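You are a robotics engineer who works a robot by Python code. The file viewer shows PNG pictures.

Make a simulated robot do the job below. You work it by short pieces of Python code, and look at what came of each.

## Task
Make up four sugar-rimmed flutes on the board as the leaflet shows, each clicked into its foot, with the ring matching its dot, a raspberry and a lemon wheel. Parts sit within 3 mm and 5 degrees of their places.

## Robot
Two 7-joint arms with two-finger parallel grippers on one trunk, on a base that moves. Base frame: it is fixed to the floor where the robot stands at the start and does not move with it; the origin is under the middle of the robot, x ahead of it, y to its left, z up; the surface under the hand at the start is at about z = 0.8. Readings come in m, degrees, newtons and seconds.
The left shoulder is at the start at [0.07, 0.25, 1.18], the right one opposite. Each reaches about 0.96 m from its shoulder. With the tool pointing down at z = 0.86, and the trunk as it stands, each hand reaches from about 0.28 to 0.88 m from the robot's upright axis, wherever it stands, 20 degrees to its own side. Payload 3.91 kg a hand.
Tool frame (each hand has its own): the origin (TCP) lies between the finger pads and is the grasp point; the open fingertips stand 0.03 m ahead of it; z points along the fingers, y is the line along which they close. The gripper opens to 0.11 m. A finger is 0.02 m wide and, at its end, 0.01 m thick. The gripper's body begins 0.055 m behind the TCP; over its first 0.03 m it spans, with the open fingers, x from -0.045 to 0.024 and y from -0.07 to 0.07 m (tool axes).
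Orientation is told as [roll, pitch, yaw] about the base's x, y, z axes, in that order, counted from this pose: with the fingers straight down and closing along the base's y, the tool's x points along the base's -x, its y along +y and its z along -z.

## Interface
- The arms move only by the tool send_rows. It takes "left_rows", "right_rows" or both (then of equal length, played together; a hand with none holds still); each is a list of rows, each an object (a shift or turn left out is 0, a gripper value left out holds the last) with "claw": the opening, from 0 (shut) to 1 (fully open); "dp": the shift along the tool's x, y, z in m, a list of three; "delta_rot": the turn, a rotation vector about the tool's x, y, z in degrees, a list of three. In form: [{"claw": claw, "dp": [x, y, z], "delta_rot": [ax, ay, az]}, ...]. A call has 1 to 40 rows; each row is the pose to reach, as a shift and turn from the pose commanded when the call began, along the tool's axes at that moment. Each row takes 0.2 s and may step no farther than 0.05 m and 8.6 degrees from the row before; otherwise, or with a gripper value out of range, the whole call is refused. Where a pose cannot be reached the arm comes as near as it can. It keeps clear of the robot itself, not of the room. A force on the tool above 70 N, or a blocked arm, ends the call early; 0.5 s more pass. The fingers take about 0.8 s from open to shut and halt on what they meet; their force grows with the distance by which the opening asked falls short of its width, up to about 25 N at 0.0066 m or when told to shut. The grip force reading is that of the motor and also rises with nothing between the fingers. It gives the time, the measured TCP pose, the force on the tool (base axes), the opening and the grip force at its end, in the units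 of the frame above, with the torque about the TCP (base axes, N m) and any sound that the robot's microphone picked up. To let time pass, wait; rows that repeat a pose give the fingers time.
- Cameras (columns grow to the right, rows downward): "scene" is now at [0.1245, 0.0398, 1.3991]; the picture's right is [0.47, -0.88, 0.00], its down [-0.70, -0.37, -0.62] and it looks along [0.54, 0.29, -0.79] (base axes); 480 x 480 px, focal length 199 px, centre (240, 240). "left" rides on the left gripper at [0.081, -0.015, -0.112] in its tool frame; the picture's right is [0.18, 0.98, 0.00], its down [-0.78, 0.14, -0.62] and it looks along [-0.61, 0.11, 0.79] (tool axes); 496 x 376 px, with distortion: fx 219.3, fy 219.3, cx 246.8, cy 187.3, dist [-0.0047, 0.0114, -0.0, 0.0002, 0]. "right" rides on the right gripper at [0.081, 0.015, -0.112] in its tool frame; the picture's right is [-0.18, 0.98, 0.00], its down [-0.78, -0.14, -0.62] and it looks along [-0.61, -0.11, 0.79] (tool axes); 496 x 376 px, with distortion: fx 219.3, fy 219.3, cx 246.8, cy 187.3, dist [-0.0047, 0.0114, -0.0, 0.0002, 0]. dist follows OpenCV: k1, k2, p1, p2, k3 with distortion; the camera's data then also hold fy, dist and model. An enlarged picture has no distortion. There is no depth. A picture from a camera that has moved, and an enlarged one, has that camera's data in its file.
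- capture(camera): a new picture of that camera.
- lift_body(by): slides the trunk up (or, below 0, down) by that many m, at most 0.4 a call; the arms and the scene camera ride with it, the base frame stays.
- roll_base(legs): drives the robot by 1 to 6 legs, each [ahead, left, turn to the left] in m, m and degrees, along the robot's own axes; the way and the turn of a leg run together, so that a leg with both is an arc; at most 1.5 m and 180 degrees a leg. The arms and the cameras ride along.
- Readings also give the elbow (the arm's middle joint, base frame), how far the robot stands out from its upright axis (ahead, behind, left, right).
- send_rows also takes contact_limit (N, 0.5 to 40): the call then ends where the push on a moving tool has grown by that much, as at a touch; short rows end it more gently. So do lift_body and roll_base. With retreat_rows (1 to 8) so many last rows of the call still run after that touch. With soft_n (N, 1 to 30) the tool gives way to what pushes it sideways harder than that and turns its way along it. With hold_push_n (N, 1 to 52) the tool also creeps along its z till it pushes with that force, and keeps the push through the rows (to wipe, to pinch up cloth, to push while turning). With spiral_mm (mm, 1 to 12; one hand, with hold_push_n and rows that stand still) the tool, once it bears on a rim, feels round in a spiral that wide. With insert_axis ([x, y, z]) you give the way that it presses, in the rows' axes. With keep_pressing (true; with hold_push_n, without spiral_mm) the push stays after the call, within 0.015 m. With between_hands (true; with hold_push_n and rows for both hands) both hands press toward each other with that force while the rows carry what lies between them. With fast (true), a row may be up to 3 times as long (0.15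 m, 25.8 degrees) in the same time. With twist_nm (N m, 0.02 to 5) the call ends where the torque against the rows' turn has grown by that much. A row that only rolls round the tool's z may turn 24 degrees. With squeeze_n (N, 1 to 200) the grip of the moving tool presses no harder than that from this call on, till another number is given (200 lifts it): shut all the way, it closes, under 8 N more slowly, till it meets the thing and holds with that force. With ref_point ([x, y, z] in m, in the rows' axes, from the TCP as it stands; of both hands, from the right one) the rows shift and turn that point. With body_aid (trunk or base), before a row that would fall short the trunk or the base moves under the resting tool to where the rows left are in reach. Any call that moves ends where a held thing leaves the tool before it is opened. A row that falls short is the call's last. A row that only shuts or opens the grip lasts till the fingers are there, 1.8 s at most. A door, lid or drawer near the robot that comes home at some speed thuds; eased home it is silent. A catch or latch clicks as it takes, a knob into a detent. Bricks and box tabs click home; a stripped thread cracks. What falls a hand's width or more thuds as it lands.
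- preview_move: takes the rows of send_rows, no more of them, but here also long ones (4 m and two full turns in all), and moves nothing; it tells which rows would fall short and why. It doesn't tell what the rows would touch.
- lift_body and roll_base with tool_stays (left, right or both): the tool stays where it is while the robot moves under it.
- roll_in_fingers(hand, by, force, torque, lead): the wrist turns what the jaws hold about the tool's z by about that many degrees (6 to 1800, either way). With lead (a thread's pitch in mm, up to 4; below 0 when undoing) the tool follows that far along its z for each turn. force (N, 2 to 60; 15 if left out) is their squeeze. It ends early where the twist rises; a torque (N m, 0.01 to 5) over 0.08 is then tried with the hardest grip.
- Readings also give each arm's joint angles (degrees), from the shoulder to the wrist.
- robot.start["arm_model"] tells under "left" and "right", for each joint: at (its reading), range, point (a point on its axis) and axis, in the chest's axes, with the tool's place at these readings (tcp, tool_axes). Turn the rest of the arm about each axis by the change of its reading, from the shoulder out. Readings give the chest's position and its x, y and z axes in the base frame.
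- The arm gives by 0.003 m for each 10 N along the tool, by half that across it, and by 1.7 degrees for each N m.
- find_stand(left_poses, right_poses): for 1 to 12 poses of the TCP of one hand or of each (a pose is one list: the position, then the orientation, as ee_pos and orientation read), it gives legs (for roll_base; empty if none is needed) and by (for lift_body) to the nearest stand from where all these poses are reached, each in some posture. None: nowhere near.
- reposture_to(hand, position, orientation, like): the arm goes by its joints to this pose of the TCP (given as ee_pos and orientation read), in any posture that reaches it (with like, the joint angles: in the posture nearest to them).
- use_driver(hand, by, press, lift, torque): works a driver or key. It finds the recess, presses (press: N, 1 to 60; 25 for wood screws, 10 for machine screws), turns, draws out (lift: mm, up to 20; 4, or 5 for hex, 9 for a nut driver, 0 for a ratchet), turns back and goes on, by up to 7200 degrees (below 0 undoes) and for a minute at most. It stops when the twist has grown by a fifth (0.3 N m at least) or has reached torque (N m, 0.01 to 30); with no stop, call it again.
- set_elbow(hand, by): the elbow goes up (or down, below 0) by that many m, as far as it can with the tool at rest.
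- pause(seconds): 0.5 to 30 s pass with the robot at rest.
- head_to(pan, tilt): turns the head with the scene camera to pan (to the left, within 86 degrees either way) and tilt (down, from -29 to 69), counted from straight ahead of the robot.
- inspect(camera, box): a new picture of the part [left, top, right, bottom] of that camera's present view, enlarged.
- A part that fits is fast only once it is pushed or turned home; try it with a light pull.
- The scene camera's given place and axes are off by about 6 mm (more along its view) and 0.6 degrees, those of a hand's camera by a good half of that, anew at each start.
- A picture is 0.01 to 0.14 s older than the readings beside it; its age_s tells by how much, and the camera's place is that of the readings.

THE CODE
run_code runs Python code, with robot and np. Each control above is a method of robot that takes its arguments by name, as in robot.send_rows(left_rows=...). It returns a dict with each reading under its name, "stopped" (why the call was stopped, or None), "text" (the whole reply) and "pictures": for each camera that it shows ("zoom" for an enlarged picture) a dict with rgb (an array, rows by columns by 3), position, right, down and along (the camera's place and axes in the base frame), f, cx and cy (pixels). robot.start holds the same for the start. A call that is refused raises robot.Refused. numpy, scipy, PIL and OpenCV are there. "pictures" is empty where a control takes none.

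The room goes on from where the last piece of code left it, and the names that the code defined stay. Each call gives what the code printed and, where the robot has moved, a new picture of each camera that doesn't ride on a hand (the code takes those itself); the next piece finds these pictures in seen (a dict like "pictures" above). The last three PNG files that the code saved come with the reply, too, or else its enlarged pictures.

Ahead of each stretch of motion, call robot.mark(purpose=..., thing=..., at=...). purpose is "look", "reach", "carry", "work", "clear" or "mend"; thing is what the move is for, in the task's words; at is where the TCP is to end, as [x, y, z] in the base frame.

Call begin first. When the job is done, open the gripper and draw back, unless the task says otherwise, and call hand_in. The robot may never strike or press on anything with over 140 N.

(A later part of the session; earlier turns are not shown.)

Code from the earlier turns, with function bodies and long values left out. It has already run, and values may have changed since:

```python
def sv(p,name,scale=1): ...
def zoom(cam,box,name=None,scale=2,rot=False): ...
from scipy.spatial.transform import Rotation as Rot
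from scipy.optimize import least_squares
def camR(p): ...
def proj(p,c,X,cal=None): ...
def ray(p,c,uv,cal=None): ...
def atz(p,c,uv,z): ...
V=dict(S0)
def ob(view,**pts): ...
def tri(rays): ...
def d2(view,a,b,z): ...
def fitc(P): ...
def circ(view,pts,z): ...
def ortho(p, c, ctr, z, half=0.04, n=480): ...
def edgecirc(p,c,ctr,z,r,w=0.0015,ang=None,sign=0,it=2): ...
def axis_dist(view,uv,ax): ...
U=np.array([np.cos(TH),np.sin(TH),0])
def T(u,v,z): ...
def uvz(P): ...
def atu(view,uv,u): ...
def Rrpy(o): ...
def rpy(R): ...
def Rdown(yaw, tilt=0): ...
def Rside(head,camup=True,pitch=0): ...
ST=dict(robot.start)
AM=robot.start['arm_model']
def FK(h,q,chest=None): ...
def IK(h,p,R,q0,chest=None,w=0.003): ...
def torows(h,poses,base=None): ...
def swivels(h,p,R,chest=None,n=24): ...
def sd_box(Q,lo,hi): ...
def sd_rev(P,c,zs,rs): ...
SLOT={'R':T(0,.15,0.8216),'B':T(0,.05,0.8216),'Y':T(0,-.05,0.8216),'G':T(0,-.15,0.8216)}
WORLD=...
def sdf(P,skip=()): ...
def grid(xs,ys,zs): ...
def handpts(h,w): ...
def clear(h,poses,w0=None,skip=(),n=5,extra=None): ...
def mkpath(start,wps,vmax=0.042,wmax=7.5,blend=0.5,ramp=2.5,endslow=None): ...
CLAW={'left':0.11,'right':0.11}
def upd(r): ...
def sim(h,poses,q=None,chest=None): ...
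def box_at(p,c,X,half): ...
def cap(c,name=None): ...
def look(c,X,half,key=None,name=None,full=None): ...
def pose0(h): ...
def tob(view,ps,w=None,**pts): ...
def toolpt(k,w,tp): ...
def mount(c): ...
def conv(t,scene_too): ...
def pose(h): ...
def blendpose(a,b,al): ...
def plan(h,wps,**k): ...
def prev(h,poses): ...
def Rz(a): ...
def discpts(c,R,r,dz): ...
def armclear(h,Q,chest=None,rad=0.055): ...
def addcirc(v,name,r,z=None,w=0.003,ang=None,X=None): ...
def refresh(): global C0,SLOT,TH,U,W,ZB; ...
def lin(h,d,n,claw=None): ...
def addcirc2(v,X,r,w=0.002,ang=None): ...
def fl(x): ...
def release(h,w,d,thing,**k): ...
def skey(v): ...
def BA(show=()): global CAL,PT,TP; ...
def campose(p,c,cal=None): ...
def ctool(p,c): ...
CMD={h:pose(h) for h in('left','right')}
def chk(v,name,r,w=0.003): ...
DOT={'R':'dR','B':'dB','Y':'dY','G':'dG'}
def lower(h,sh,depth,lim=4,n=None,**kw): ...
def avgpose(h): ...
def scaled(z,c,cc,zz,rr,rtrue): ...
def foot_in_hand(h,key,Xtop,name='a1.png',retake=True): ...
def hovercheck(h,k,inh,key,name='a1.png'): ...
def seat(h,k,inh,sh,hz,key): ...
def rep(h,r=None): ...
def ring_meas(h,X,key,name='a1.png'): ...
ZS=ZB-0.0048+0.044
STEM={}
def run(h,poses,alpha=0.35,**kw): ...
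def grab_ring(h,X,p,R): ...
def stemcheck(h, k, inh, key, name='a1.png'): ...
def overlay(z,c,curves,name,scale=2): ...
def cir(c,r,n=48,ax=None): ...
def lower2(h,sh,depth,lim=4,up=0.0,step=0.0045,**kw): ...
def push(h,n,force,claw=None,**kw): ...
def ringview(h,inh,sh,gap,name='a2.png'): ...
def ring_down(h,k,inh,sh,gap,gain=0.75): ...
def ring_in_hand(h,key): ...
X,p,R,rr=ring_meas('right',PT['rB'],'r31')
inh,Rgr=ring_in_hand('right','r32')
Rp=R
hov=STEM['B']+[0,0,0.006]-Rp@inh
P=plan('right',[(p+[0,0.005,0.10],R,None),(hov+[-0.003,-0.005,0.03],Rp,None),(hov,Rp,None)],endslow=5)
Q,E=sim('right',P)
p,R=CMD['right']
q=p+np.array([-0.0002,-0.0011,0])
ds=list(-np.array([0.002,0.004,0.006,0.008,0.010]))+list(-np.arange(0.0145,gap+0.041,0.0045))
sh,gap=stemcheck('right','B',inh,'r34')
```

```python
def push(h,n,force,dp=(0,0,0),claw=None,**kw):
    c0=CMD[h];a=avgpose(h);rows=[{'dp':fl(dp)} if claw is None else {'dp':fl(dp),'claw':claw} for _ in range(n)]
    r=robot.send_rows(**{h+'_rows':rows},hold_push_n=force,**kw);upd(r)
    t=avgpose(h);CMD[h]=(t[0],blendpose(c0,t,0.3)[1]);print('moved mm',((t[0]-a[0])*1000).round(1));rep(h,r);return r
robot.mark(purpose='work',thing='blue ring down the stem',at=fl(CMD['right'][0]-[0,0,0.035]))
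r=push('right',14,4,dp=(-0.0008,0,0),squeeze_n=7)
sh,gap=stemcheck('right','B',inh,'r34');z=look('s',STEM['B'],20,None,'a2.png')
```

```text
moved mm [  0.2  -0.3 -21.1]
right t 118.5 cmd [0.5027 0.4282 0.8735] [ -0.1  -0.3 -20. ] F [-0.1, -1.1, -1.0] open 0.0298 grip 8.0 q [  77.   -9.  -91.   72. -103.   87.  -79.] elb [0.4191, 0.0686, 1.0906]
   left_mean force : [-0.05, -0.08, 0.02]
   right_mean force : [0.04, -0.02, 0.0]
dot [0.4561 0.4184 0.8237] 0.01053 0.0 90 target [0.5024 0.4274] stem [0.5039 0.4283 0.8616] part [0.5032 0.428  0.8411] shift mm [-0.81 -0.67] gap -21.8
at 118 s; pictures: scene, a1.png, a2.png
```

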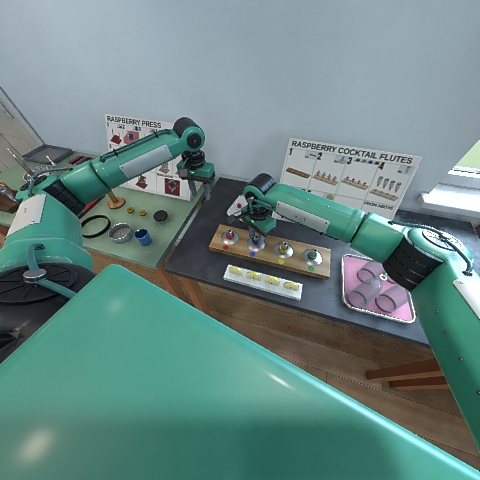

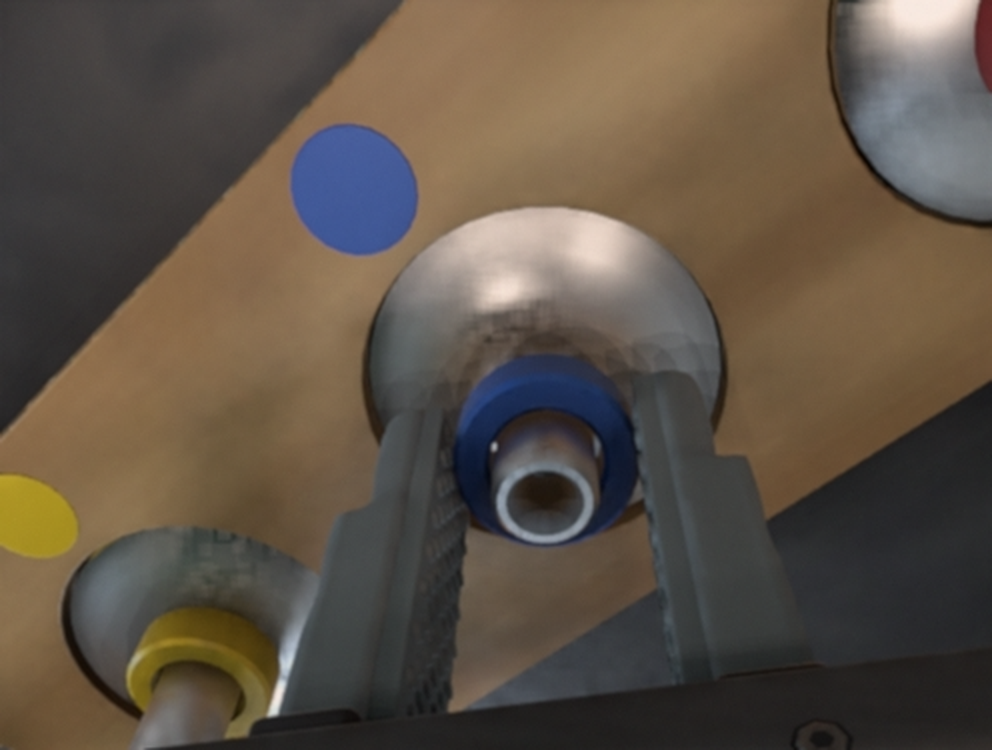

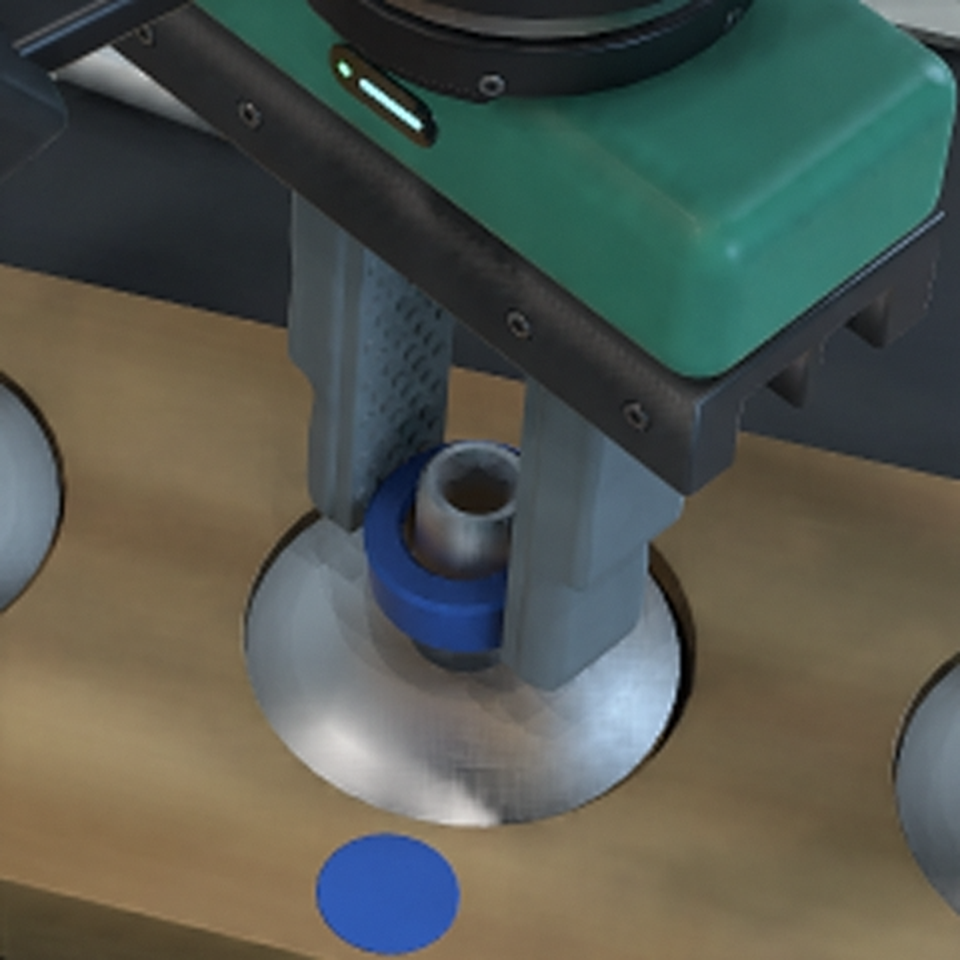

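```python
r=lower('right',[0,0],0.016,lim=4)
r=release('right',0.046,np.array([0,0,0.065]),'blue ring')
ps=cap('s');look('s',T(0,0.1,ZB),42,'s35','a1.png',ps);look('s',T(0,-0.1,ZB),42,'s36','a2.png',ps)
FL={k:np.r_[0.5*(PT['c'+k][:2]+PT['p'+k][:2]),0.8045] for k in 'ABCD'}
def IKe(h,p,R,q0,ez,chest=None):
    rg=np.array(AM[h]['range']);q0=np.clip(q0,rg[:,0]+.01,rg[:,1]-.01)
    def f(q):
        a,B,Pj,_=FK(h,q,chest);return np.r_[(a-p),0.2*Rot.from_matrix(B@R.T).as_rotvec(),0.1*(Pj[3,2]-ez)]
    s=least_squares(f,q0,bounds=(rg[:,0],rg[:,1]),x_scale=10);return s.x,np.linalg.norm(s.fun[:6]),FK(h,s.x,chest)[2][3]
for nm,c,R in [('B',FL['B']+[0,0,0.066],Rside(35)),('A',FL['A']+[0,0,0.066],Rside(35)),('D',FL['D']+[0,0,0.066],Rside(35)),('C',FL['C']+[0,0,0.066],Rside(35)),('pR',STEM['R']+[0,0,0.084],Rside(67,False)),('pG',STEM['G']+[0,0,0.084],Rside(67,False))]:
    for ez in(0.87,0.95,1.05):
        o=[]
        for q0 in([20,30,-70,110,-100,30,-30],[20,30,-70,110,80,-30,100],[20,30,-70,110,-100,30,120],[20,30,-70,110,-60,-30,-100],[20,30,-70,110,120,30,60]):
            q,e,el=IKe('right',c-0.015*R[:,2],R,np.array(q0,float),ez)
            if e<0.001 and not any(np.abs(q-x).max()<5 for x in o):o.append(q);print(nm,ez,q.round(),el.round(2))
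```

```text
err mm [1.1 0.1 0.1] deg [-0.11  0.03  0.06]
right t 120.2 cmd [0.503  0.4283 0.8593] [ -0.2  -0.3 -20. ] F [0.4, 1.1, -0.2] open 0.0296 grip 7.6 q [  76.   -9.  -92.   71. -104.   86.  -79.] elb [0.4185, 0.0656, 1.0795]
STOPPED stopped in row 4 (right hand): the force on the tool changed by as much as was asked; the commanded pose now lies on the row's line, as far along as the tool got
err mm [ 1.3  0.4 -0.4] deg [-0.08  0.1   0.04]
right t 121.8 cmd [0.5035 0.4284 0.9242] [ -0.2  -0.2 -20. ] F [0.3, 0.3, 0.3] open 0.0456 grip 0.0 q [  81.   -9.  -88.   74. -100.   91.  -78.] elb [0.4264, 0.0642, 1.1177]
B 0.87 [ -11.   50.  -19.  118. -164.   -5.   24.] [ 0.   -0.31  0.92]
B 0.87 [-15.  39.  -9. 118. 112. -12. 102.] [-0.02 -0.26  0.87]
B 0.95 [  -6.   57.  -28.  118. -116.  -11.  -20.] [ 0.03 -0.34  0.95]
B 0.95 [ -6.  57. -28. 118.  64.  11. 160.] [ 0.03 -0.34  0.95]
B 1.05 [ 32.  70. -78. 118. -91. -33. -34.] [ 0.12 -0.38  1.05]
B 1.05 [ 32.  70. -78. 118.  89.  33. 146.] [ 0.12 -0.38  1.05]
A 0.87 [ -13.   39.  -22.  124. -164.    4.   13.] [-0.01 -0.26  0.87]
A 0.87 [-12.  40. -24. 124. 164.   4.  46.] [-0.01 -0.27  0.87]
A 0.87 [ -12.   40.  -23.  124.   -8.   -3. -143.] [-0.01 -0.26  0.87]
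A 0.95 [  7.  57. -51. 124. -76. -23. -63.] [ 0.08 -0.34  0.95]
A 0.95 [  7.  57. -51. 124. 104.  23. 117.] [ 0.08 -0.34  0.95]
A 1.05 [  53.   62. -106.  124.  -74.  -47.  -52.] [ 0.2  -0.36  1.05]
A 1.05 [  53.   62. -106.  124.  106.   47.  128.] [ 0.2  -0.36  1.05]
D 0.87 [  5.  40. -18. 102. 119. -14. 100.] [ 0.08 -0.27  0.87]
D 0.95 [  17.   54.  -42.  102. -133.  -11.    5.] [ 0.12 -0.33  0.95]
D 0.95 [ 10.  48. -29. 102. 164.  -8.  62.] [ 0.1  -0.3   0.91]
D 1.05 [ 50.  63. -88. 102. -95. -29. -19.] [ 0.19 -0.36  1.05]
D 1.05 [ 50.  63. -88. 102.  85.  29. 161.] [ 0.19 -0.36  1.05]
C 0.87 [   4.   40.  -29.  111. -138.    3.   -5.] [ 0.08 -0.27  0.87]
C 0.87 [  6.  42. -31. 111. 164.   2.  55.] [ 0.09 -0.27  0.88]
C 0.87 [   5.   41.  -30.  111.   30.   -2. -172.] [ 0.08 -0.27  0.87]
C 0.95 [ 22.  54. -55. 111. -78. -17. -52.] [ 0.14 -0.33  0.95]
C 0.95 [ 22.  54. -55. 111. 102.  17. 128.] [ 0.14 -0.33  0.95]
C 1.05 [  57.   58. -100.  111.  -75.  -38.  -42.] [ 0.23 -0.34  1.05]
C 1.05 [  57.   58. -100.  111.  105.   38.  138.] [ 0.23 -0.34  1.05]
pR 0.87 [ 39.   2. -69.  93.  11. -16.  26.] [ 0.3  -0.01  0.87]
pR 0.87 [  29.   -3.  -59.   93. -146.   20.  172.] [0.24 0.02 0.84]
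pR 0.87 [  37.    1.  -67.   93. -164.   16. -161.] [ 0.29 -0.    0.86]
pR 0.95 [ 55.   5. -87.  93. -32. -20.  87.] [ 0.37 -0.03  0.95]
pR 1.05 [  72.    3. -106.   93.  -46.  -32.  120.] [ 0.42 -0.02  1.05]
pG 0.87 [ 26.  31. -42. 108. -82.  25. 126.] [ 0.2  -0.21  0.87]
pG 0.95 [ 42.  41. -65. 108. -43.   9.  97.] [ 0.25 -0.26  0.95]
pG 0.95 [  50.   43.  -76.  108. -164.   -7. -138.] [ 0.27 -0.27  0.99]
pG 1.05 [ 65.  44. -95. 108.  68.  15.  -3.] [ 0.31 -0.28  1.05]
at 122 s; pictures: scene, a1.png, a2.png
```

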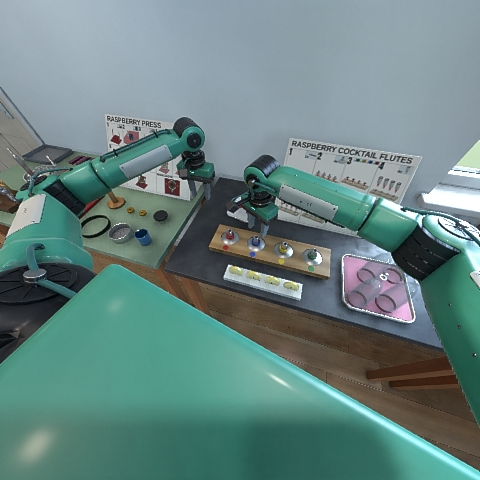

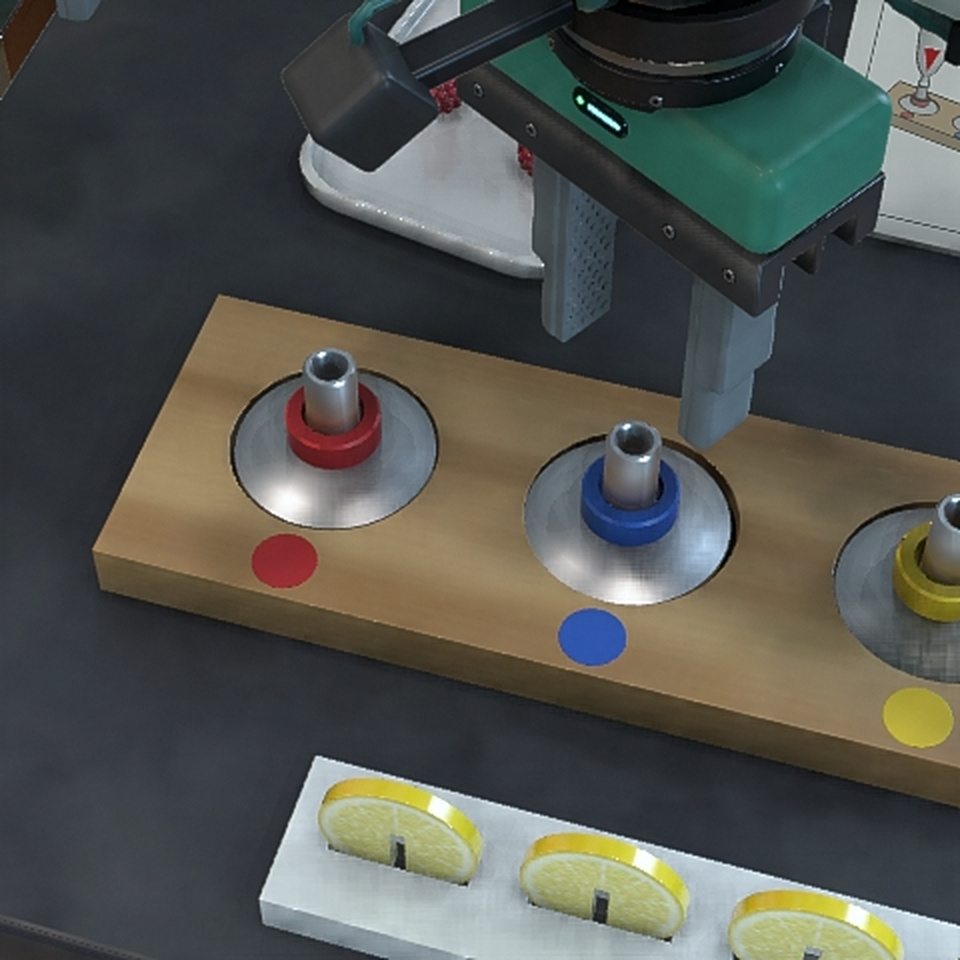

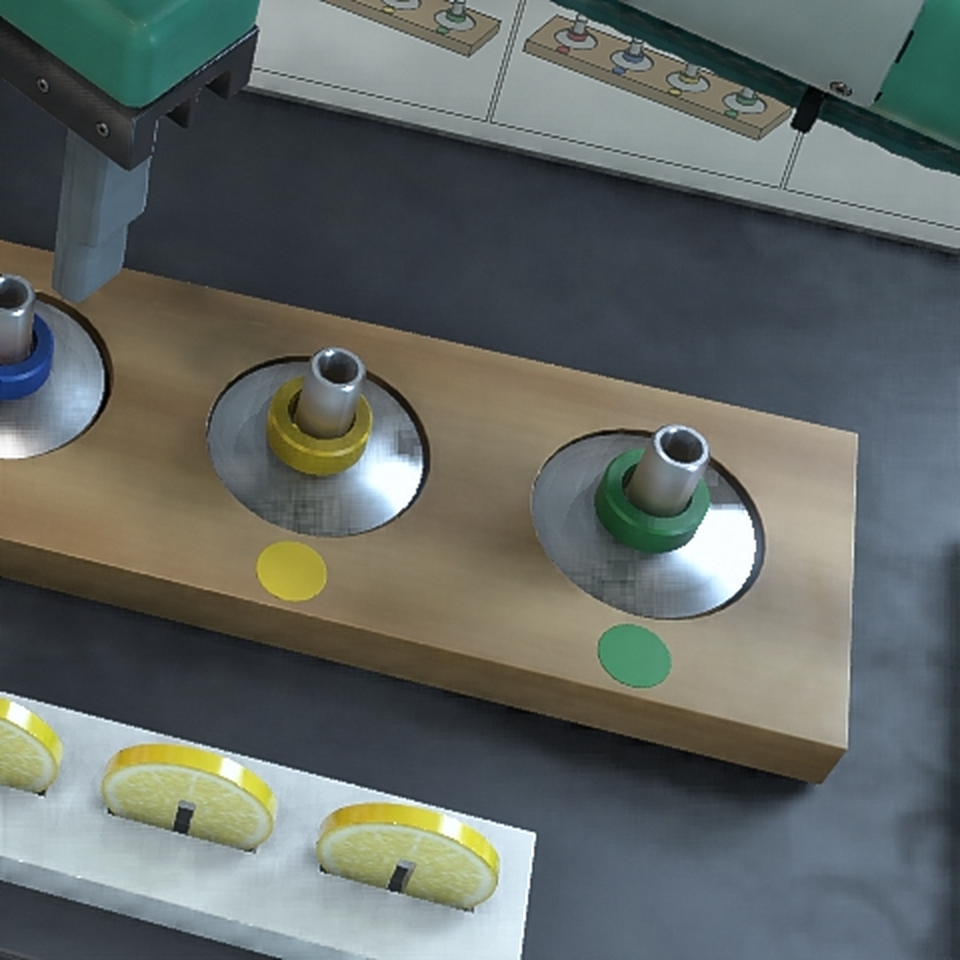

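```python
for k,v,uv in(('R','s35',(330,366)),('B','s35',(634,440)),('Y','s36',(339,367)),('G','s36',(682,447))):
    d=edgecirc(V[v],'s',PT[DOT[k]],ZB,0.0104,w=0.002,it=3)[0];s=atz(V[v],'s',np.array(uv)/2,ZS)
    off=s[:2]-(d+0.0482*U[:2]);STEM[k]=np.r_[SLOT[k][:2]+off,ZS];print(k,(off*1000).round(2),((d-PT[DOT[k]][:2])*1000).round(2))
    WORLD['s'+k]=('foot',np.r_[STEM[k][:2],ZB-0.0048]);WORLD['ring'+k]=('box',(uvz(STEM[k])-[.015,.015,.04],uvz(STEM[k])+[.015,.015,-.025]))
ZG=0.870;OFF=0.012
def gpose(k,head): 
    R=Rside(head);return np.r_[FL[k][:2],ZG]-OFF*R[:,2],R
def wristlow(Q):
    o=[]
    for q in Q:
        _,_,Pj,Aj=FK('right',q);a=Aj[5];e1=np.cross(a,[0.1,0.2,1]);e1/=np.linalg.norm(e1);e2=np.cross(a,e1)
        pts=np.array([Pj[5]+a*s+r*(np.cos(t)*e1+np.sin(t)*e2) for s,r in((-.045,.04),(.045,.04),(.065,.012)) for t in np.linspace(0,6.28,12)])
        o.append(min((d.min(),k) for k,d in sdf(pts).items()))
    return min(o)
for k,skip in(('B',()),('A',('fB',)),('D',('fB','fA')),('C',('fB','fA','fD'))):
    for head in(20,28,35,45):
        g,R=gpose(k,head);q,e,el=IKe('right',g,R,np.array([40,60,-90,115,-85,-35,-40.]),1.05)
        print(k,head,q.round(),clear('right',[(g-s*R[:,2],R,0.07) for s in(0,.03,.06)],skip=skip+('f'+k,),n=3),wristlow([q]))
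for k in 'RBYG':
    for head in(62,67,72):
        R=Rside(head,False);g=STEM[k]+[0,0,0.0844]-OFF*R[:,2];q,e,el=IKe('right',g,R,np.array([70,20,-100,95,-60,-30,120.]),1.08)
        print(k,head,q.round(),round(e,4),clear('right',[(g,R,0.07)],skip=('fA','fB','fD') if k in 'YG' else ('fB',),n=3),armclear('right',[q],rad=0.045))
```

```text
R [ 0.94 -0.33] [-0.21 -0.35]
B [-0.9   0.88] [-0.47 -0.36]
Y [0.12 0.3 ] [-0.51 -0.37]
G [-0.21  0.77] [-0.98 -0.37]
B 20 [ 45.  66. -96. 122. -67. -53. -56.] [(('fing', 'fA'), 8, 0), (('tip', 'fA'), 12, 0), (('body', 'tray'), 16, 0)] (np.float64(0.0864665690707568), 'table')
B 28 [ 38.  69. -86. 120. -77. -42. -47.] [(('tip', 'fA'), 11, 0), (('fing', 'fA'), 12, 0), (('body', 'tray'), 12, 0)] (np.float64(0.07820364807794841), 'table')
B 35 [ 34.  70. -79. 118. -90. -33. -34.] [(('tip', 'fA'), 10, 0), (('body', 'tray'), 12, 0), (('fing', 'fA'), 16, 0)] (np.float64(0.06916869783562457), 'table')
B 45 [  31.   70.  -73.  113. -118.  -28.   -7.] [(('tip', 'fA'), 9, 0), (('body', 'tray'), 12, 0), (('fing', 'fA'), 24, 0)] (np.float64(0.05668640899969041), 'table')
A 20 [  62.   53. -120.  126.  -59.  -72.  -62.] [(('body', 'tray'), 25, 0), (('body', 'table'), 25, 0), (('tip', 'fC'), 41, 0)] (np.float64(0.09724839105341901), 'table')
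A 28 [  58.   58. -113.  125.  -66.  -58.  -58.] [(('body', 'tray'), 16, 0), (('body', 'table'), 25, 0), (('tip', 'fC'), 35, 0)] (np.float64(0.08934576301632513), 'table')
A 35 [  53.   61. -106.  123.  -73.  -47.  -52.] [(('body', 'tray'), 12, 0), (('body', 'table'), 25, 0), (('tip', 'fC'), 31, 0)] (np.float64(0.08060352837785897), 'table')
A 45 [ 49.  64. -98. 120. -90. -34. -36.] [(('body', 'tray'), 12, 0), (('body', 'table'), 25, 0), (('tip', 'fC'), 26, 0)] (np.float64(0.06416817680667031), 'table')
D 20 [ 54.  60. -95. 108. -63. -44. -48.] [(('fing', 'fC'), 10, 0), (('body', 'tray'), 12, 0), (('wrist', 'tray'), 12, 0)] (np.float64(0.015236957709166065), 'table')
D 28 [ 52.  62. -91. 105. -77. -35. -36.] [(('fing', 'fC'), 12, 0), (('body', 'tray'), 12, 0), (('wrist', 'tray'), 12, 0)] (np.float64(0.012184360462413002), 'table')
D 35 [ 51.  62. -88. 102. -95. -30. -20.] [(('body', 'tray'), 12, 0), (('fing', 'fC'), 15, 0), (('wrist', 'table'), 16, 0)] (np.float64(0.018531696564633715), 'table')
D 45 [  51.   62.  -86.   97. -125.  -28.   10.] [(('body', 'tray'), 12, 0), (('tip', 'fC'), 14, 0), (('wrist', 'table'), 15, 0)] (np.float64(0.02420887149478823), 'table')
C 20 [  62.   53. -108.  115.  -55.  -58.  -57.] [(('body', 'tray'), 12, 0), (('wrist', 'tray'), 16, 0), (('body', 'table'), 25, 0)] (np.float64(0.02491858693487166), 'table')
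C 28 [  59.   56. -104.  113.  -64.  -47.  -51.] [(('body', 'tray'), 12, 0), (('wrist', 'tray'), 13, 0), (('body', 'table'), 25, 0)] (np.float64(0.019274270044578153), 'table')
C 35 [  57.   58. -100.  111.  -74.  -38.  -42.] [(('body', 'tray'), 12, 0), (('wrist', 'tray'), 12, 0), (('body', 'table'), 25, 0)] (np.float64(0.01797929442025692), 'table')
C 45 [ 55.  59. -96. 107. -98. -29. -20.] [(('body', 'tray'), 12, 0), (('wrist', 'tray'), 12, 0), (('wrist', 'table'), 18, 0)] (np.float64(0.014854930377741776), 'tray')
R 62 [  77.   -0. -112.   94.  -40.  -42.  122.] 0.0 [(('cam', 'w1'), 11, 0), (('cam', 'w0'), 11, 0), (('cam', 'rack'), 21, 0)] (np.float64(0.045), 'fA', 0)
R 67 [  77.    1. -111.   93.  -47.  -35.  127.] 0.0 [(('cam', 'w1'), 18, 0), (('cam', 'board'), 20, 0), (('cam', 'w0'), 23, 0)] (np.float64(0.04), 'fA', 0)
R 72 [  77.    2. -111.   91.  -56.  -30.  135.] 0.0 [(('cam', 'board'), 12, 0), (('cam', 'rack'), 26, 0), (('cam', 'w1'), 27, 0)] (np.float64(0.036), 'fA', 0)
B 62 [  77.   14. -111.  103.  -48.  -38.  124.] 0.0 [(('cam', 'w2'), 9, 0), (('cam', 'w3'), 20, 0), (('cam', 'rack'), 21, 0)] (np.float64(0.017), 'fA', 0)
B 67 [  76.   15. -111.  102.  -55.  -32.  131.] 0.0 [(('cam', 'w2'), 17, 0), (('cam', 'w3'), 19, 0), (('cam', 'board'), 22, 0)] (np.float64(0.01), 'fA', 0)
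B 72 [  76.   16. -110.  100.  -67.  -26.  142.] 0.0 [(('cam', 'board'), 13, 0), (('cam', 'rack'), 25, 0), (('cam', 'w3'), 26, 0)] (np.float64(0.004), 'fA', 0)
Y 62 [  75.   29. -109.  109.  -60.  -31.  132.] 0.0 [(('cam', 'w3'), 21, 0), (('cam', 'rack'), 24, 0), (('cam', 'board'), 27, 0)] (np.float64(-0.007), 'fA', 0)
Y 67 [  75.   29. -108.  107.  -72.  -25.  144.] 0.0 [(('cam', 'board'), 21, 0), (('cam', 'rack'), 27, 0), (('cam', 'table'), 31, 0)] (np.float64(-0.018), 'fA', 0)
Y 72 [  75.   30. -107.  104.  -89.  -22.  160.] 0.0 [(('cam', 'board'), 13, 0), (('cam', 'table'), 31, 0), (('cam', 'rack'), 34, 0)] (np.float64(-0.03), 'fA', 0)
G 62 [  72.   42. -105.  110.  -83.  -23.  152.] 0.0 [(('cam', 'tray'), 18, 0), (('body', 'fC'), 22, 0), (('cam', 'table'), 31, 0)] (np.float64(-0.033), 'fA', 0)
G 67 [  72.   43. -104.  108. -102.  -20.  171.] 0.0 [(('cam', 'tray'), 18, 0), (('body', 'fC'), 21, 0), (('wrist', 'fC'), 27, 0)] (np.float64(-0.03), 'fA', 0)
G 72 [  85.   39. -121.  107.  -97.  -31.  172.] 0.011 [(('wrist', 'fC'), 13, 0), (('cam', 'tray'), 18, 0), (('body', 'fC'), 25, 0)] (np.float64(-0.029), 'fA', 0)
at 122 s; pictures: none, as the robot has not moved
```

```python
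for head in(5,10,15,20,25):
    g,R=gpose('A',head);q,e,el=IKe('right',g,R,np.array([40,60,-90,115,-85,-35,-40.]),1.07)
    print(head,q.round(),el.round(2),clear('right',[(g-s*R[:,2],R,0.068) for s in(0,.02,.04,.06)],skip=('fA',),n=3))
from scipy.interpolate import CubicSpline
def jointpath(h,qs,claw,n=60):
    qs=np.array(qs,float);t=np.r_[0,np.cumsum(np.linalg.norm(np.diff(qs,axis=0),axis=1))];cs=CubicSpline(t/t[-1],qs,bc_type='natural')
    return [FK(h,cs(s))[:2]+(claw,) for s in np.linspace(0,1,n)],cs
def retime(D,vmax=0.042,wmax=7.8,ramp=2.5,endslow=4):
    def cost(a,b): return max(np.linalg.norm(a[0]-b[0])/vmax,np.degrees(Rot.from_matrix(a[1].T@b[1]).magnitude())/wmax)
    S=np.r_[0,np.cumsum([cost(D[i],D[i+1])+1e-9 for i in range(len(D)-1)])];Lc=S[-1]
    ss=np.linspace(0,Lc,2000);v=np.minimum(1,np.minimum(np.sqrt(2*(ss+.02)/ramp),np.sqrt(2*(Lc-ss+.02)/endslow)))
    tt=np.r_[0,np.cumsum(np.diff(ss)/(0.5*(v[1:]+v[:-1])))];N=int(np.ceil(tt[-1]));out=[]
    for s in np.interp(np.linspace(0,tt[-1],N+1)[1:],tt,ss):
        i=min(np.searchsorted(S,s)-1,len(D)-2);a=min(1,(s-S[i])/(S[i+1]-S[i]));out.append(blendpose(D[i],D[i+1],a)+(D[i][2]+a*(D[i+1][2]-D[i][2]),))
    return out
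def fixends(D,a,b):
    n=len(D);d0=a[0]-D[0][0];d1=b[0]-D[-1][0];r0=Rot.from_matrix(a[1]@D[0][1].T).as_rotvec();r1=Rot.from_matrix(b[1]@D[-1][1].T).as_rotvec()
    return [(p+d0+(d1-d0)*s,Rot.from_rotvec(r0+(r1-r0)*s).as_matrix()@R,c) for (p,R,c),s in zip(D,np.linspace(0,1,n))]
g,Rg=gpose('A',15);pre=g-0.068*Rg[:,2]
q0=np.array(ST['right_joint angles']);q2,e,el=IKe('right',pre,Rg,np.array([60,50,-120,130,-60,-80,-60.]),1.08);print(q2.round(),e,el)
for w in(0.5,):
    qm=q0+(q2-q0)*w;pm,Rm,_,_=FK('right',qm);print('mid',pm,Rm[:,2])
D,cs=jointpath('right',[q0,q2],0.068);D=fixends(D,CMD['right'],(pre,Rg));P=retime(D)
print(len(P));print(np.array([np.r_[p,R[:,2]] for p,R,_ in P[::3]]));print(clear('right',P));Q,E=sim('right',P);print(Q[::3].round(),Q[-1].round(),E,armclear('right',Q,rad=0.045),prev('right',P))
```

```text
5 [  73.   38. -134.  126.  -43. -101.  -59.] [ 0.34 -0.25  1.07] [(('tip', 'fB'), 9, 0), (('fing', 'fB'), 16, 0), (('body', 'table'), 25, 0)]
10 [  72.   42. -133.  127.  -48.  -94.  -60.] [ 0.33 -0.27  1.07] [(('tip', 'fB'), 11, 0), (('fing', 'fB'), 12, 0), (('body', 'table'), 26, 0)]
15 [  71.   46. -131.  126.  -53.  -85.  -60.] [ 0.31 -0.29  1.07] [(('fing', 'fB'), 9, 0), (('tip', 'fB'), 12, 0), (('body', 'table'), 25, 0)]
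20 [  69.   50. -128.  126.  -57.  -77.  -59.] [ 0.28 -0.31  1.07] [(('fing', 'fB'), 7, 0), (('tip', 'fB'), 12, 0), (('body', 'tray'), 25, 0)]
25 [  67.   54. -125.  125.  -62.  -68.  -57.] [ 0.26 -0.33  1.07] [(('fing', 'fB'), 6, 0), (('tip', 'fB'), 12, 0), (('body', 'tray'), 19, 0)]
[  74.   43. -145.  132.  -57.  -98.  -58.] 9.472234238159805e-10 [ 0.3198 -0.2817  1.08  ]
mid [0.4138 0.3873 0.8434] [-0.0125  0.9227 -0.3853]
25
[[ 0.5019  0.4305  0.917  -0.0014  0.038  -0.9993]
 [ 0.4781  0.4399  0.869  -0.0628  0.3771 -0.9241]
 [ 0.444   0.4309  0.8436 -0.1135  0.6811 -0.7234]
 [ 0.4194  0.4016  0.8408 -0.0582  0.8825 -0.4667]
 [ 0.4103  0.3526  0.8488  0.1251  0.9654 -0.2287]
 [ 0.4115  0.284   0.8575  0.3971  0.9157 -0.0624]
 [ 0.4115  0.1968  0.8627  0.6843  0.7291  0.0128]
 [ 0.3978  0.0978  0.8667  0.9027  0.43    0.0137]
 [ 0.3839  0.0485  0.87    0.966   0.2588 -0.    ]]
[(('body', 'rack'), -11, 10), (('tip', 'rack'), -11, 9), (('body', 'table'), -10, 11), (('tip', 'board'), -9, 4), (('fing', 'rack'), -9, 9)]
[[  80.   -8.  -88.   74. -101.   88.  -79.]
 [  69.   -0.  -85.   83. -104.   71.  -77.]
 [  56.    9.  -80.   92. -105.   54.  -76.]
 [  44.   17.  -74.  100. -104.   39.  -73.]
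 [  31.   25.  -67.  108. -105.   24.  -67.]
 [  13.   30.  -53.  115. -114.   15.  -56.]
 [ -10.   24.  -31.  123. -125.   13.  -48.]
 [ -28.   12.  -13.  129. -132.   12.  -45.]
 [ -34.    5.   -5.  132. -135.   12.  -44.]] [ -34.    5.   -5.  132. -135.   12.  -44.] 6.940110576457873e-05 (np.float64(0.001), 'fA', 5) every row is in reach
at 122 s; pictures: scene
```

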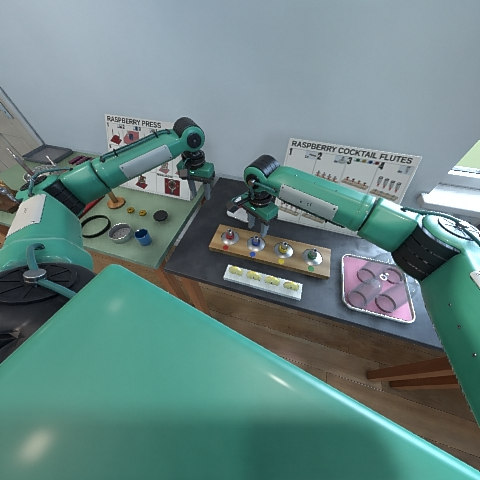

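```python
p,R=CMD['right'];Sp=np.array([0.49,0.39,1.045]);P1=plan('right',[(Sp,R,0.068)],ramp=1.5,endslow=1.5);Q1,E=sim('right',P1);print(Q1[-1].round())
g,Rg=gpose('A',15);pre=g-0.066*Rg[:,2];Ep=pre+[0,0,0.14]
for ez in(1.10,1.15,1.20):
    qE,e,el=IKe('right',Ep,Rg,np.array([74,43,-140,132,-57,-80,-58.]),ez);print(ez,qE.round(),round(e,4),el.round(2))
    D,cs=jointpath('right',[Q1[-1],qE],0.068,30);print('  swing',clear('right',D,n=2),min(d[0][2] for d in D),armclear('right',[cs(s) for s in np.linspace(0,1,15)],rad=0.045))
    P2=mkpath((Ep,Rg,0.068),[(pre+[0,0,0.01],Rg,None),(g,Rg,None)]);Q2,E=sim('right',P2,qE);print('  grasp',Q2[-1].round(),FK('right',Q2[-1])[2][3].round(2),round(E,4))
def flippath(start,k,head,hov_gap=0.008,lift=0.10,zc=1.04):
    p,R=start;h0=np.degrees(np.arctan2(R[1,2],R[0,2]));Rp=Rside(head,False)
    dR=Rside(h0).T@R
    end=STEM[k]+[0,0,0.0988+hov_gap]-OFF*Rp[:,2]
    def ori(s,t): return Rside(h0+(head-h0)*t)@Rot.from_euler('z',180*s,degrees=True).as_matrix()
    return end,ori
```

```text
[ 89.  -4. -81.  82. -92. 100. -75.]
1.1 [  72.   59. -124.  144.  -57.  -82.  -70.] 0.0346 [ 0.24 -0.35  1.1 ]
  swing [(('body', 'fA'), 11, 25), (('tip', 'fA'), 20, 28)] 0.9659435277137939 (np.float64(0.036), 'fA', 8)
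  grasp [  66.   48. -125.  126.  -54.  -82.  -62.] [ 0.29 -0.3   1.06] 0.0277
1.15 [  87.   51. -142.  144.  -54.  -93.  -63.] 0.0346 [ 0.3  -0.32  1.15]
  swing [(('body', 'fA'), 14, 25), (('tip', 'fA'), 18, 28)] 0.9572369293099054 (np.float64(0.045), 'fA', 9)
  grasp [  78.   41. -140.  126.  -49.  -91.  -55.] [ 0.34 -0.27  1.1 ] 0.0277
1.2 [  91.   47. -147.  144.  -53.  -97.  -60.] 0.0346 [ 0.32 -0.3   1.17]
  swing [(('body', 'fA'), 17, 25), (('tip', 'fA'), 17, 28)] 0.9545896743627424 (np.float64(0.049), 'fA', 9)
  grasp [  79.   39. -142.  126.  -48.  -93.  -53.] [ 0.35 -0.26  1.1 ] 0.0277
at 122 s; pictures: none, as the robot has not moved
```

```python
def flippath(start,k,head,gap=0.010,zc=1.02,inh=None,mid=None):
    p,R=start;h0=np.degrees(np.arctan2(R[1,2],R[0,2]));dR=Rside(h0).T@R
    def ori(s,t): return Rside(h0+(head-h0)*t)@Rot.from_euler('z',180*s,degrees=True).as_matrix()@dR
    Rp=ori(1,1);inh=np.array([0.0988,0,OFF]) if inh is None else inh
    end=STEM[k]+[0,0,gap]-Rp@inh
    Pp=mkpath((p,np.eye(3),0),[(p+[0,0,0.06],None,None)]+[(m,None,None) for m in mid]+[(end+[0,0,0.045]-0.004*Rp[:,2],None,None),(end,None,None)],vmax=0.004,blend=0.5,ramp=.01,endslow=.01)
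    return Pp,ori,end,Rp
for dz in(0.08,0.12):
    ch=(np.array(ST['chest position'])+[0,0,dz],np.array(ST['chest axes']).T);q0=np.array(ST['right_joint angles'])
    g,Rg=gpose('A',15);pre=g-0.066*Rg[:,2];RE=Rside(28);Ep=pre+[0.0,0.0,0.15]
    for ez in(1.10,1.16):
        qE,e,el=IKe('right',Ep,RE,np.array([74,43,-140,132,-57,-80,-58.]),ez,ch);print(dz,ez,qE.round(),round(e,4),el.round(2))
        D=[FK('right',q0+(qE-q0)*s,ch)[:2]+(0.068,) for s in np.linspace(0,1,30)];print('  swing',clear('right',D,n=2),round(min(d[0][2] for d in D),3),armclear('right',[q0+(qE-q0)*s for s in np.linspace(0,1,15)],ch,rad=0.045))
        P2=mkpath((Ep,RE,0.068),[(pre+[0,0,0.01],Rg,None),(g,Rg,None)]);Q2,E=sim('right',P2,qE,ch);print('  grasp',Q2[-1].round(),FK('right',Q2[-1],ch)[2][3].round(2),round(E,4),clear('right',P2,skip=('fA',),n=2))
        Rp=Rside(67,False);end=STEM['R']+[0,0,0.0844]-OFF*Rp[:,2]
        def ori(s,t): return Rside(15+52*t)@Rot.from_euler('z',180*s,degrees=True).as_matrix()
        P3=mkpath((g,Rg,0.05),[(g+[0,0,0.07],Rg,None),(np.array([0.43,0.2,1.0]),ori(0.1,.4),None),(np.array([0.45,0.32,1.02]),ori(0.55,.8),None),(end+[0,0,0.06],Rp,None),(end,Rp,None)])
        Q3,E=sim('right',P3,Q2[-1],ch);print('  place',len(P3),Q3[::6].round(),Q3[-1].round(),FK('right',Q3[-1],ch)[2][3].round(2),round(E,4))
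```

```text
0.08 1.1 [ 15.  68. -66. 141. -63. -44. -75.] 0.0 [ 0.09 -0.38  1.1 ]
  swing [(('body', 'fA'), 12, 22), (('wrist', 'fA'), 22, 17)] 0.954 (np.float64(0.026), 'fA', 7)
  grasp [ 12.  48. -68. 115. -73. -51. -70.] [ 0.11 -0.3   0.98] 0.0 [(('fing', 'fB'), 9, 6), (('tip', 'fB'), 12, 5)]
  place 30 [[ 13.  48. -67. 117. -71. -51. -72.]
 [ 25.  41. -70. 129. -41. -39. -77.]
 [ 27.  32. -65. 125. -17. -30. -57.]
 [ 27.  20. -61. 115.   4. -22. -38.]
 [ 27.   4. -59. 101.  25. -21. -21.]] [ 30.  -1. -65.  84.  40.  -8. -14.] [0.25 0.01 0.92] 0.0
0.08 1.16 [  55.   69. -110.  141.  -65.  -58.  -66.] 0.0 [ 0.17 -0.38  1.16]
  swing [(('body', 'fA'), 14, 24), (('wrist', 'fA'), 23, 18)] 0.938 (np.float64(0.031), 'fA', 8)
  grasp [  45.   49. -108.  115.  -65.  -73.  -61.] [ 0.23 -0.3   1.06] 0.0 [(('fing', 'fB'), 9, 6), (('tip', 'fB'), 12, 5)]
  place 30 [[  46.   49. -108.  117.  -64.  -73.  -62.]
 [  54.   42. -102.  129.  -48.  -56.  -55.]
 [  50.   37.  -90.  125.  -36.  -39.  -23.]
 [  42.   26.  -78.  115.  -24.  -25.    3.]
 [  40.   10.  -73.  101.   -4.  -18.   21.]] [ 34.   1. -71.  84.   4.  -6.  29.] [ 0.27 -0.    0.93] 0.0
0.12 1.1 [  0.  63. -53. 135. -70. -37. -74.] 0.0 [ 0.05 -0.36  1.1 ]
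  swing [(('body', 'fA'), 12, 23), (('wrist', 'fA'), 31, 17)] 0.985 (np.float64(0.039), 'fA', 8)
  grasp [  2.  42. -56. 108. -83. -43. -66.] [ 0.06 -0.27  0.99] 0.0 [(('fing', 'fB'), 9, 6), (('tip', 'fB'), 12, 5)]
  place 30 [[  2.  42. -56. 110. -81. -43. -69.]
 [ 15.  38. -62. 125. -47. -31. -78.]
 [ 20.  31. -61. 121. -19. -23. -60.]
 [ 23.  20. -61. 111.   4. -17. -41.]
 [ 26.   5. -61.  96.  26. -15. -23.]] [ 31.   0. -70.  79.  42.  -0. -13.] [0.25 0.   0.96] 0.0
0.12 1.16 [ 38.  67. -96. 135. -70. -54. -65.] 0.0 [ 0.14 -0.37  1.16]
  swing [(('body', 'fA'), 14, 24), (('wrist', 'fA'), 31, 18)] 0.965 (np.float64(0.042), 'fA', 8)
  grasp [ 31.  47. -94. 108. -72. -65. -60.] [ 0.18 -0.29  1.05] 0.0 [(('fing', 'fB'), 9, 6), (('tip', 'fB'), 12, 5)]
  place 30 [[ 32.  48. -94. 110. -71. -65. -62.]
 [ 40.  42. -91. 125. -54. -48. -57.]
 [ 38.  36. -81. 121. -39. -32. -28.]
 [ 33.  24. -72. 111. -24. -19.  -5.]
 [ 34.   9. -70.  96.  -2. -13.  14.]] [ 32.   0. -70.  79.   8.  -0.  22.] [0.26 0.   0.96] 0.0
at 122 s; pictures: none, as the robot has not moved
```

```python
ch=(np.array(ST['chest position'])+[0,0,0.10],np.array(ST['chest axes']).T);q0=np.array(ST['right_joint angles'])
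g,Rg=gpose('A',14);pre=g-0.066*Rg[:,2]
for Ep,hd in(((0.43,0.28,1.03),55),((0.41,0.20,1.04),45),((0.40,0.12,1.06),38)):
    Ep=np.array(Ep);RE=Rside(hd)
    for ez in(1.15,1.2):
        qE,e,el=IKe('right',Ep,RE,np.array([60,43,-110,122,-57,-50,-58.]),ez,ch);print(Ep,ez,qE.round(),round(e,4),el.round(2))
        D=[FK('right',q0+(qE-q0)*s,ch)[:2]+(0.068,) for s in np.linspace(0,1,30)];print('  swing',clear('right',D,n=2),round(min(d[0][2] for d in D),3),armclear('right',[q0+(qE-q0)*s for s in np.linspace(0,1,15)],ch,rad=0.045))
        P2=mkpath((Ep,RE,0.068),[(np.r_[pre[:2]+[-0.01,0.02],0.97],Rside(22),None),(pre+[0,0,0.005],Rg,None),(g,Rg,None)]);Q2,E=sim('right',P2,qE,ch);print('  grasp',len(P2),Q2[:,3].max().round(),Q2[-1].round(),FK('right',Q2[-1],ch)[2][3].round(2),round(E,4),clear('right',P2[:-4],n=2))
```

```text
[0.43 0.28 1.03] 1.15 [  69.   34. -113.  124.  -52.  -46.  -66.] 0.0 [ 0.35 -0.22  1.15]
  swing [(('body', 'fA'), 85, 29), (('wrist', 'fA'), 95, 25)] 0.989 (np.float64(0.087), 'fA', 11)
  grasp 11 132.0 [  48.   45. -114.  111.  -63.  -78.  -58.] [ 0.25 -0.29  1.08] 0.0 [(('tip', 'fA'), 26, 5), (('fing', 'fA'), 41, 4)]
[0.43 0.28 1.03] 1.2 [  79.   30. -124.  124.  -53.  -54.  -58.] 0.0 [ 0.39 -0.2   1.2 ]
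  swing [(('body', 'fA'), 85, 29), (('tip', 'w0'), 94, 12)] 0.987 (np.float64(0.094), 'fA', 12)
  grasp 11 132.0 [  57.   42. -126.  111.  -59.  -85.  -54.] [ 0.29 -0.27  1.1 ] 0.0 [(('tip', 'fA'), 26, 5), (('fing', 'fA'), 41, 4)]
[0.41 0.2  1.04] 1.15 [  66.   46. -113.  133.  -53.  -53.  -71.] 0.0 [ 0.3  -0.29  1.15]
  swing [(('body', 'fA'), 60, 29), (('wrist', 'fA'), 84, 21)] 0.984 (np.float64(0.085), 'fA', 10)
  grasp 9 134.0 [  47.   46. -113.  111.  -64.  -77.  -58.] [ 0.25 -0.29  1.07] 0.0 [(('tip', 'fA'), 27, 3), (('fing', 'fA'), 46, 2)]
[0.41 0.2  1.04] 1.2 [  78.   40. -127.  133.  -54.  -62.  -63.] 0.0 [ 0.34 -0.26  1.2 ]
  swing [(('body', 'fA'), 60, 29), (('tip', 'w0'), 87, 12)] 0.981 (np.float64(0.092), 'fA', 10)
  grasp 9 134.0 [  57.   42. -126.  111.  -59.  -85.  -54.] [ 0.29 -0.27  1.1 ] 0.0 [(('tip', 'fA'), 27, 3), (('fing', 'fA'), 46, 2)]
[0.4  0.12 1.06] 1.15 [  54.   61. -101.  140.  -56.  -48.  -74.] 0.0 [ 0.21 -0.35  1.15]
  swing [(('body', 'fA'), 58, 27), (('wrist', 'fA'), 67, 20)] 0.982 (np.float64(0.072), 'fA', 9)
  grasp 8 139.0 [  38.   48. -101.  111.  -67.  -70.  -61.] [ 0.21 -0.3   1.05] 0.0 [(('tip', 'fA'), 33, 2), (('fing', 'fA'), 59, 2)]
[0.4  0.12 1.06] 1.2 [  73.   57. -122.  140.  -57.  -58.  -66.] 0.0 [ 0.26 -0.34  1.2 ]
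  swing [(('body', 'fA'), 57, 27), (('wrist', 'fA'), 68, 19)] 0.976 (np.float64(0.077), 'fA', 9)
  grasp 8 139.0 [  52.   44. -119.  111.  -62.  -80.  -56.] [ 0.27 -0.28  1.09] 0.0 [(('tip', 'fA'), 33, 2), (('fing', 'fA'), 59, 2)]
at 122 s; pictures: none, as the robot has not moved
```

```python
robot.mark(purpose='reach',thing='flute bowl in the sugar tray',at=fl(g))
r=robot.lift_body(by=0.10);upd(r);print(r['stopped'],ST['chest position'],ST['right_ee_pos'],ST['left_ee_pos'],ST['right_joint angles'])
for h in CMD: CMD[h]=blendpose((CMD[h][0]+[0,0,0.1],CMD[h][1]),avgpose(h),0.6)
Ep=np.array([0.42,0.24,1.04]);RE=Rside(50)
qE,e,el=IKe('right',Ep,RE,np.array([75,35,-120,128,-54,-56,-60.]),1.19);print(qE.round(),e,rpy(RE))
print(np.abs(Rrpy(rpy(RE))-RE).max())
r=robot.reposture_to(hand='right',position=fl(Ep),orientation=fl(rpy(RE)),like=fl(qE));upd(r);print(r['text'])
CMD['right']=blendpose((Ep,RE),avgpose('right'),0.35);print(avgpose('right'))
pr=cap('r','a1.png')
```

```text
None [-0.0242, 0.2404, 1.2764] [0.505, 0.4282, 1.0229] [0.5309, 0.6644, 1.0585] [80.7, -8.5, -87.8, 73.9, -100.2, 91.0, -78.2]
solution.py:74: UserWarning: Gimbal lock detected. Setting third angle to zero since it is not possible to uniquely determine all angles.
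[  77.   36. -122.  129.  -52.  -56.  -63.] 2.7297001258205652e-11 [130.  90.   0.]
2.220446049250313e-16
time_s: 127.3
left_ee_pos: [0.5313, 0.6656, 1.0589]
left_orientation: [-0.1, 0.1, 9.9]
left_wrist_force: [-0.3, 0.8, 0.9]
left_ft_torque: [-0.01, 0.02, 0.01]
left_opening: 0.0419
left_grip_force: 0.0
left_joint angles: [57.7, 64.6, -52.0, 101.9, 78.5, -100.5, 42.0]
left_elbow: [0.2069, 0.8435, 1.1844]
right_ee_pos: [0.4217, 0.2407, 1.0413]
right_orientation: [19.5, 89.6, -110.6]
right_wrist_force: [-0.1, -0.4, -0.2]
right_ft_torque: [0.02, 0.0, -0.04]
right_opening: 0.0456
right_grip_force: 0.0
right_joint angles: [76.7, 36.8, -122.1, 130.1, -51.3, -56.0, -64.2]
right_elbow: [0.3589, -0.241, 1.1874]
trunk travel left (down, up): [-0.714, 0.226]
robot x, y, heading: [-0.0264, 0.2342, -0.5]
stands out: [0.612, 0.29, 0.688, 0.557]
chest position: [-0.0251, 0.2386, 1.2758]
chest axes: [[1.0, -0.0068, -0.0036], [0.0068, 1.0, -0.001], [0.0036, 0.001, 1.0]]
head pan, tilt: [28.0, 51.8]
(array([0.4202, 0.2408, 1.0413]), array([[ 0.0028,  0.7659,  0.643 ],
       [ 0.0065, -0.643 ,  0.7659],
       [ 1.    ,  0.0021, -0.0068]]))
at 127 s; pictures: scene, a1.png
```

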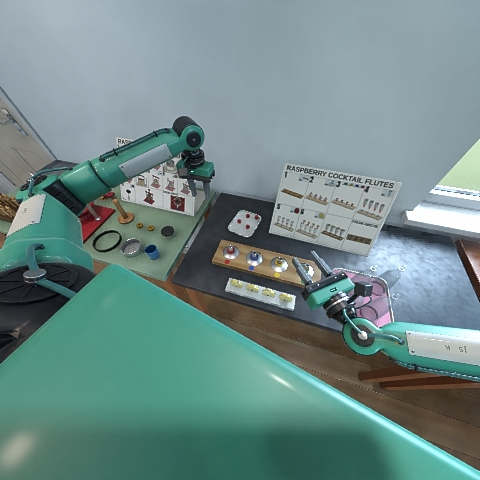

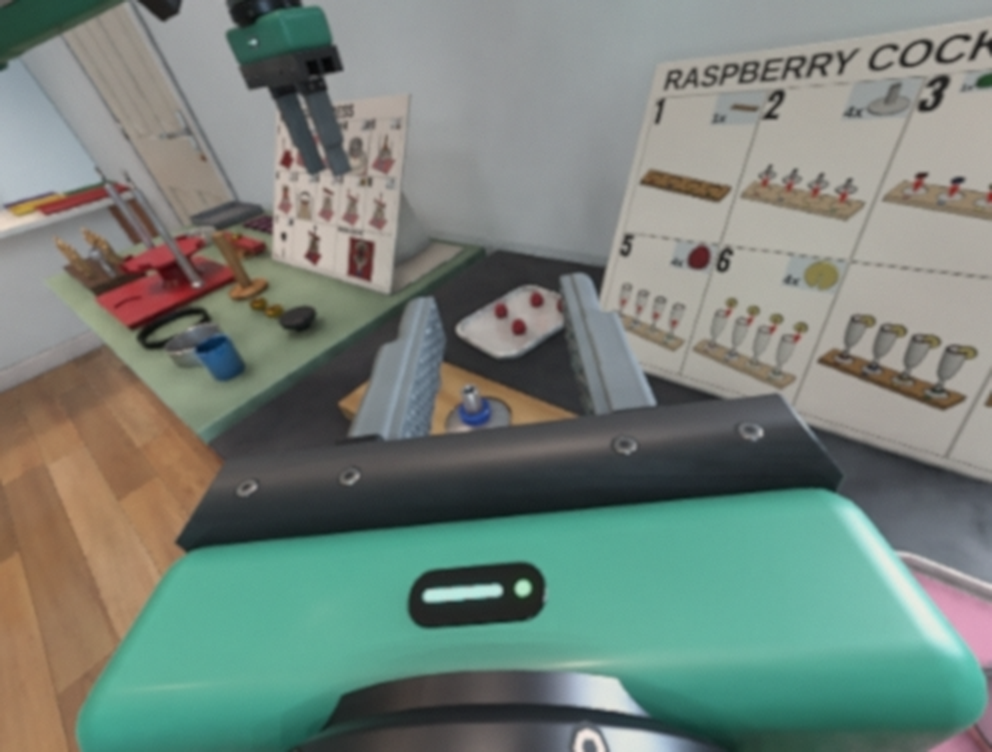

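```python
import warnings;warnings.filterwarnings('ignore')
CLAW['right']=0.0456
P=plan('right',[(np.r_[pre[:2]+[-0.012,0.02],0.965],Rside(22),0.068),(pre,Rg,0.068)],endslow=4);Q,E=sim('right',P)
print(len(P),clear('right',P),Q[-1].round(),E,prev('right',P))
robot.mark(purpose='reach',thing='flute bowl in the sugar tray',at=fl(g))
r=run('right',P)
pr=cap('r','a1.png');z=zoom('right',[130,0,380,190],'a2.png');V['r40']=z
def flutecurves(base,up):
    up=np.array(up,float);return [(cir(base+up*s,rr,32,up),col) for s,rr,col in((0.003,.028,'red'),(0.066,.026,'yellow'),(0.1499,.0088,'cyan'),(0.1643,.0037,'lime'))]
overlay(z,'r',flutecurves(FL['A'],[0,0,1]),'a2.png')
z=look('s',FL['A']+[0,0,0.08],45,'s40');overlay(z,'s',flutecurves(FL['A'],[0,0,1]),'a3.png')
```

```text
10 [(('tip', 'fA'), 28, 4), (('tip', 'fB'), 41, 9), (('fing', 'fA'), 45, 4), (('tip', 'tray'), 49, 9), (('body', 'fA'), 52, 2)] [  51.   46. -127.  117.  -66.  -88.  -57.] 1.4544479129466747e-05 every row is in reach
err mm [ 1.1  2.1 -0.2] deg [-0.03  0.01 -0.08]
right t 129.8 cmd [0.3859 0.051  0.8699] [  54.5   90.  -111.5] F [0.2, 0.4, 0.0] open 0.0677 grip 0.1 q [  48.   47. -123.  116.  -68.  -86.  -58.] elb [0.2392, -0.2955, 1.0841]
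at 130 s; pictures: scene, a1.png, a2.png, a3.png
```

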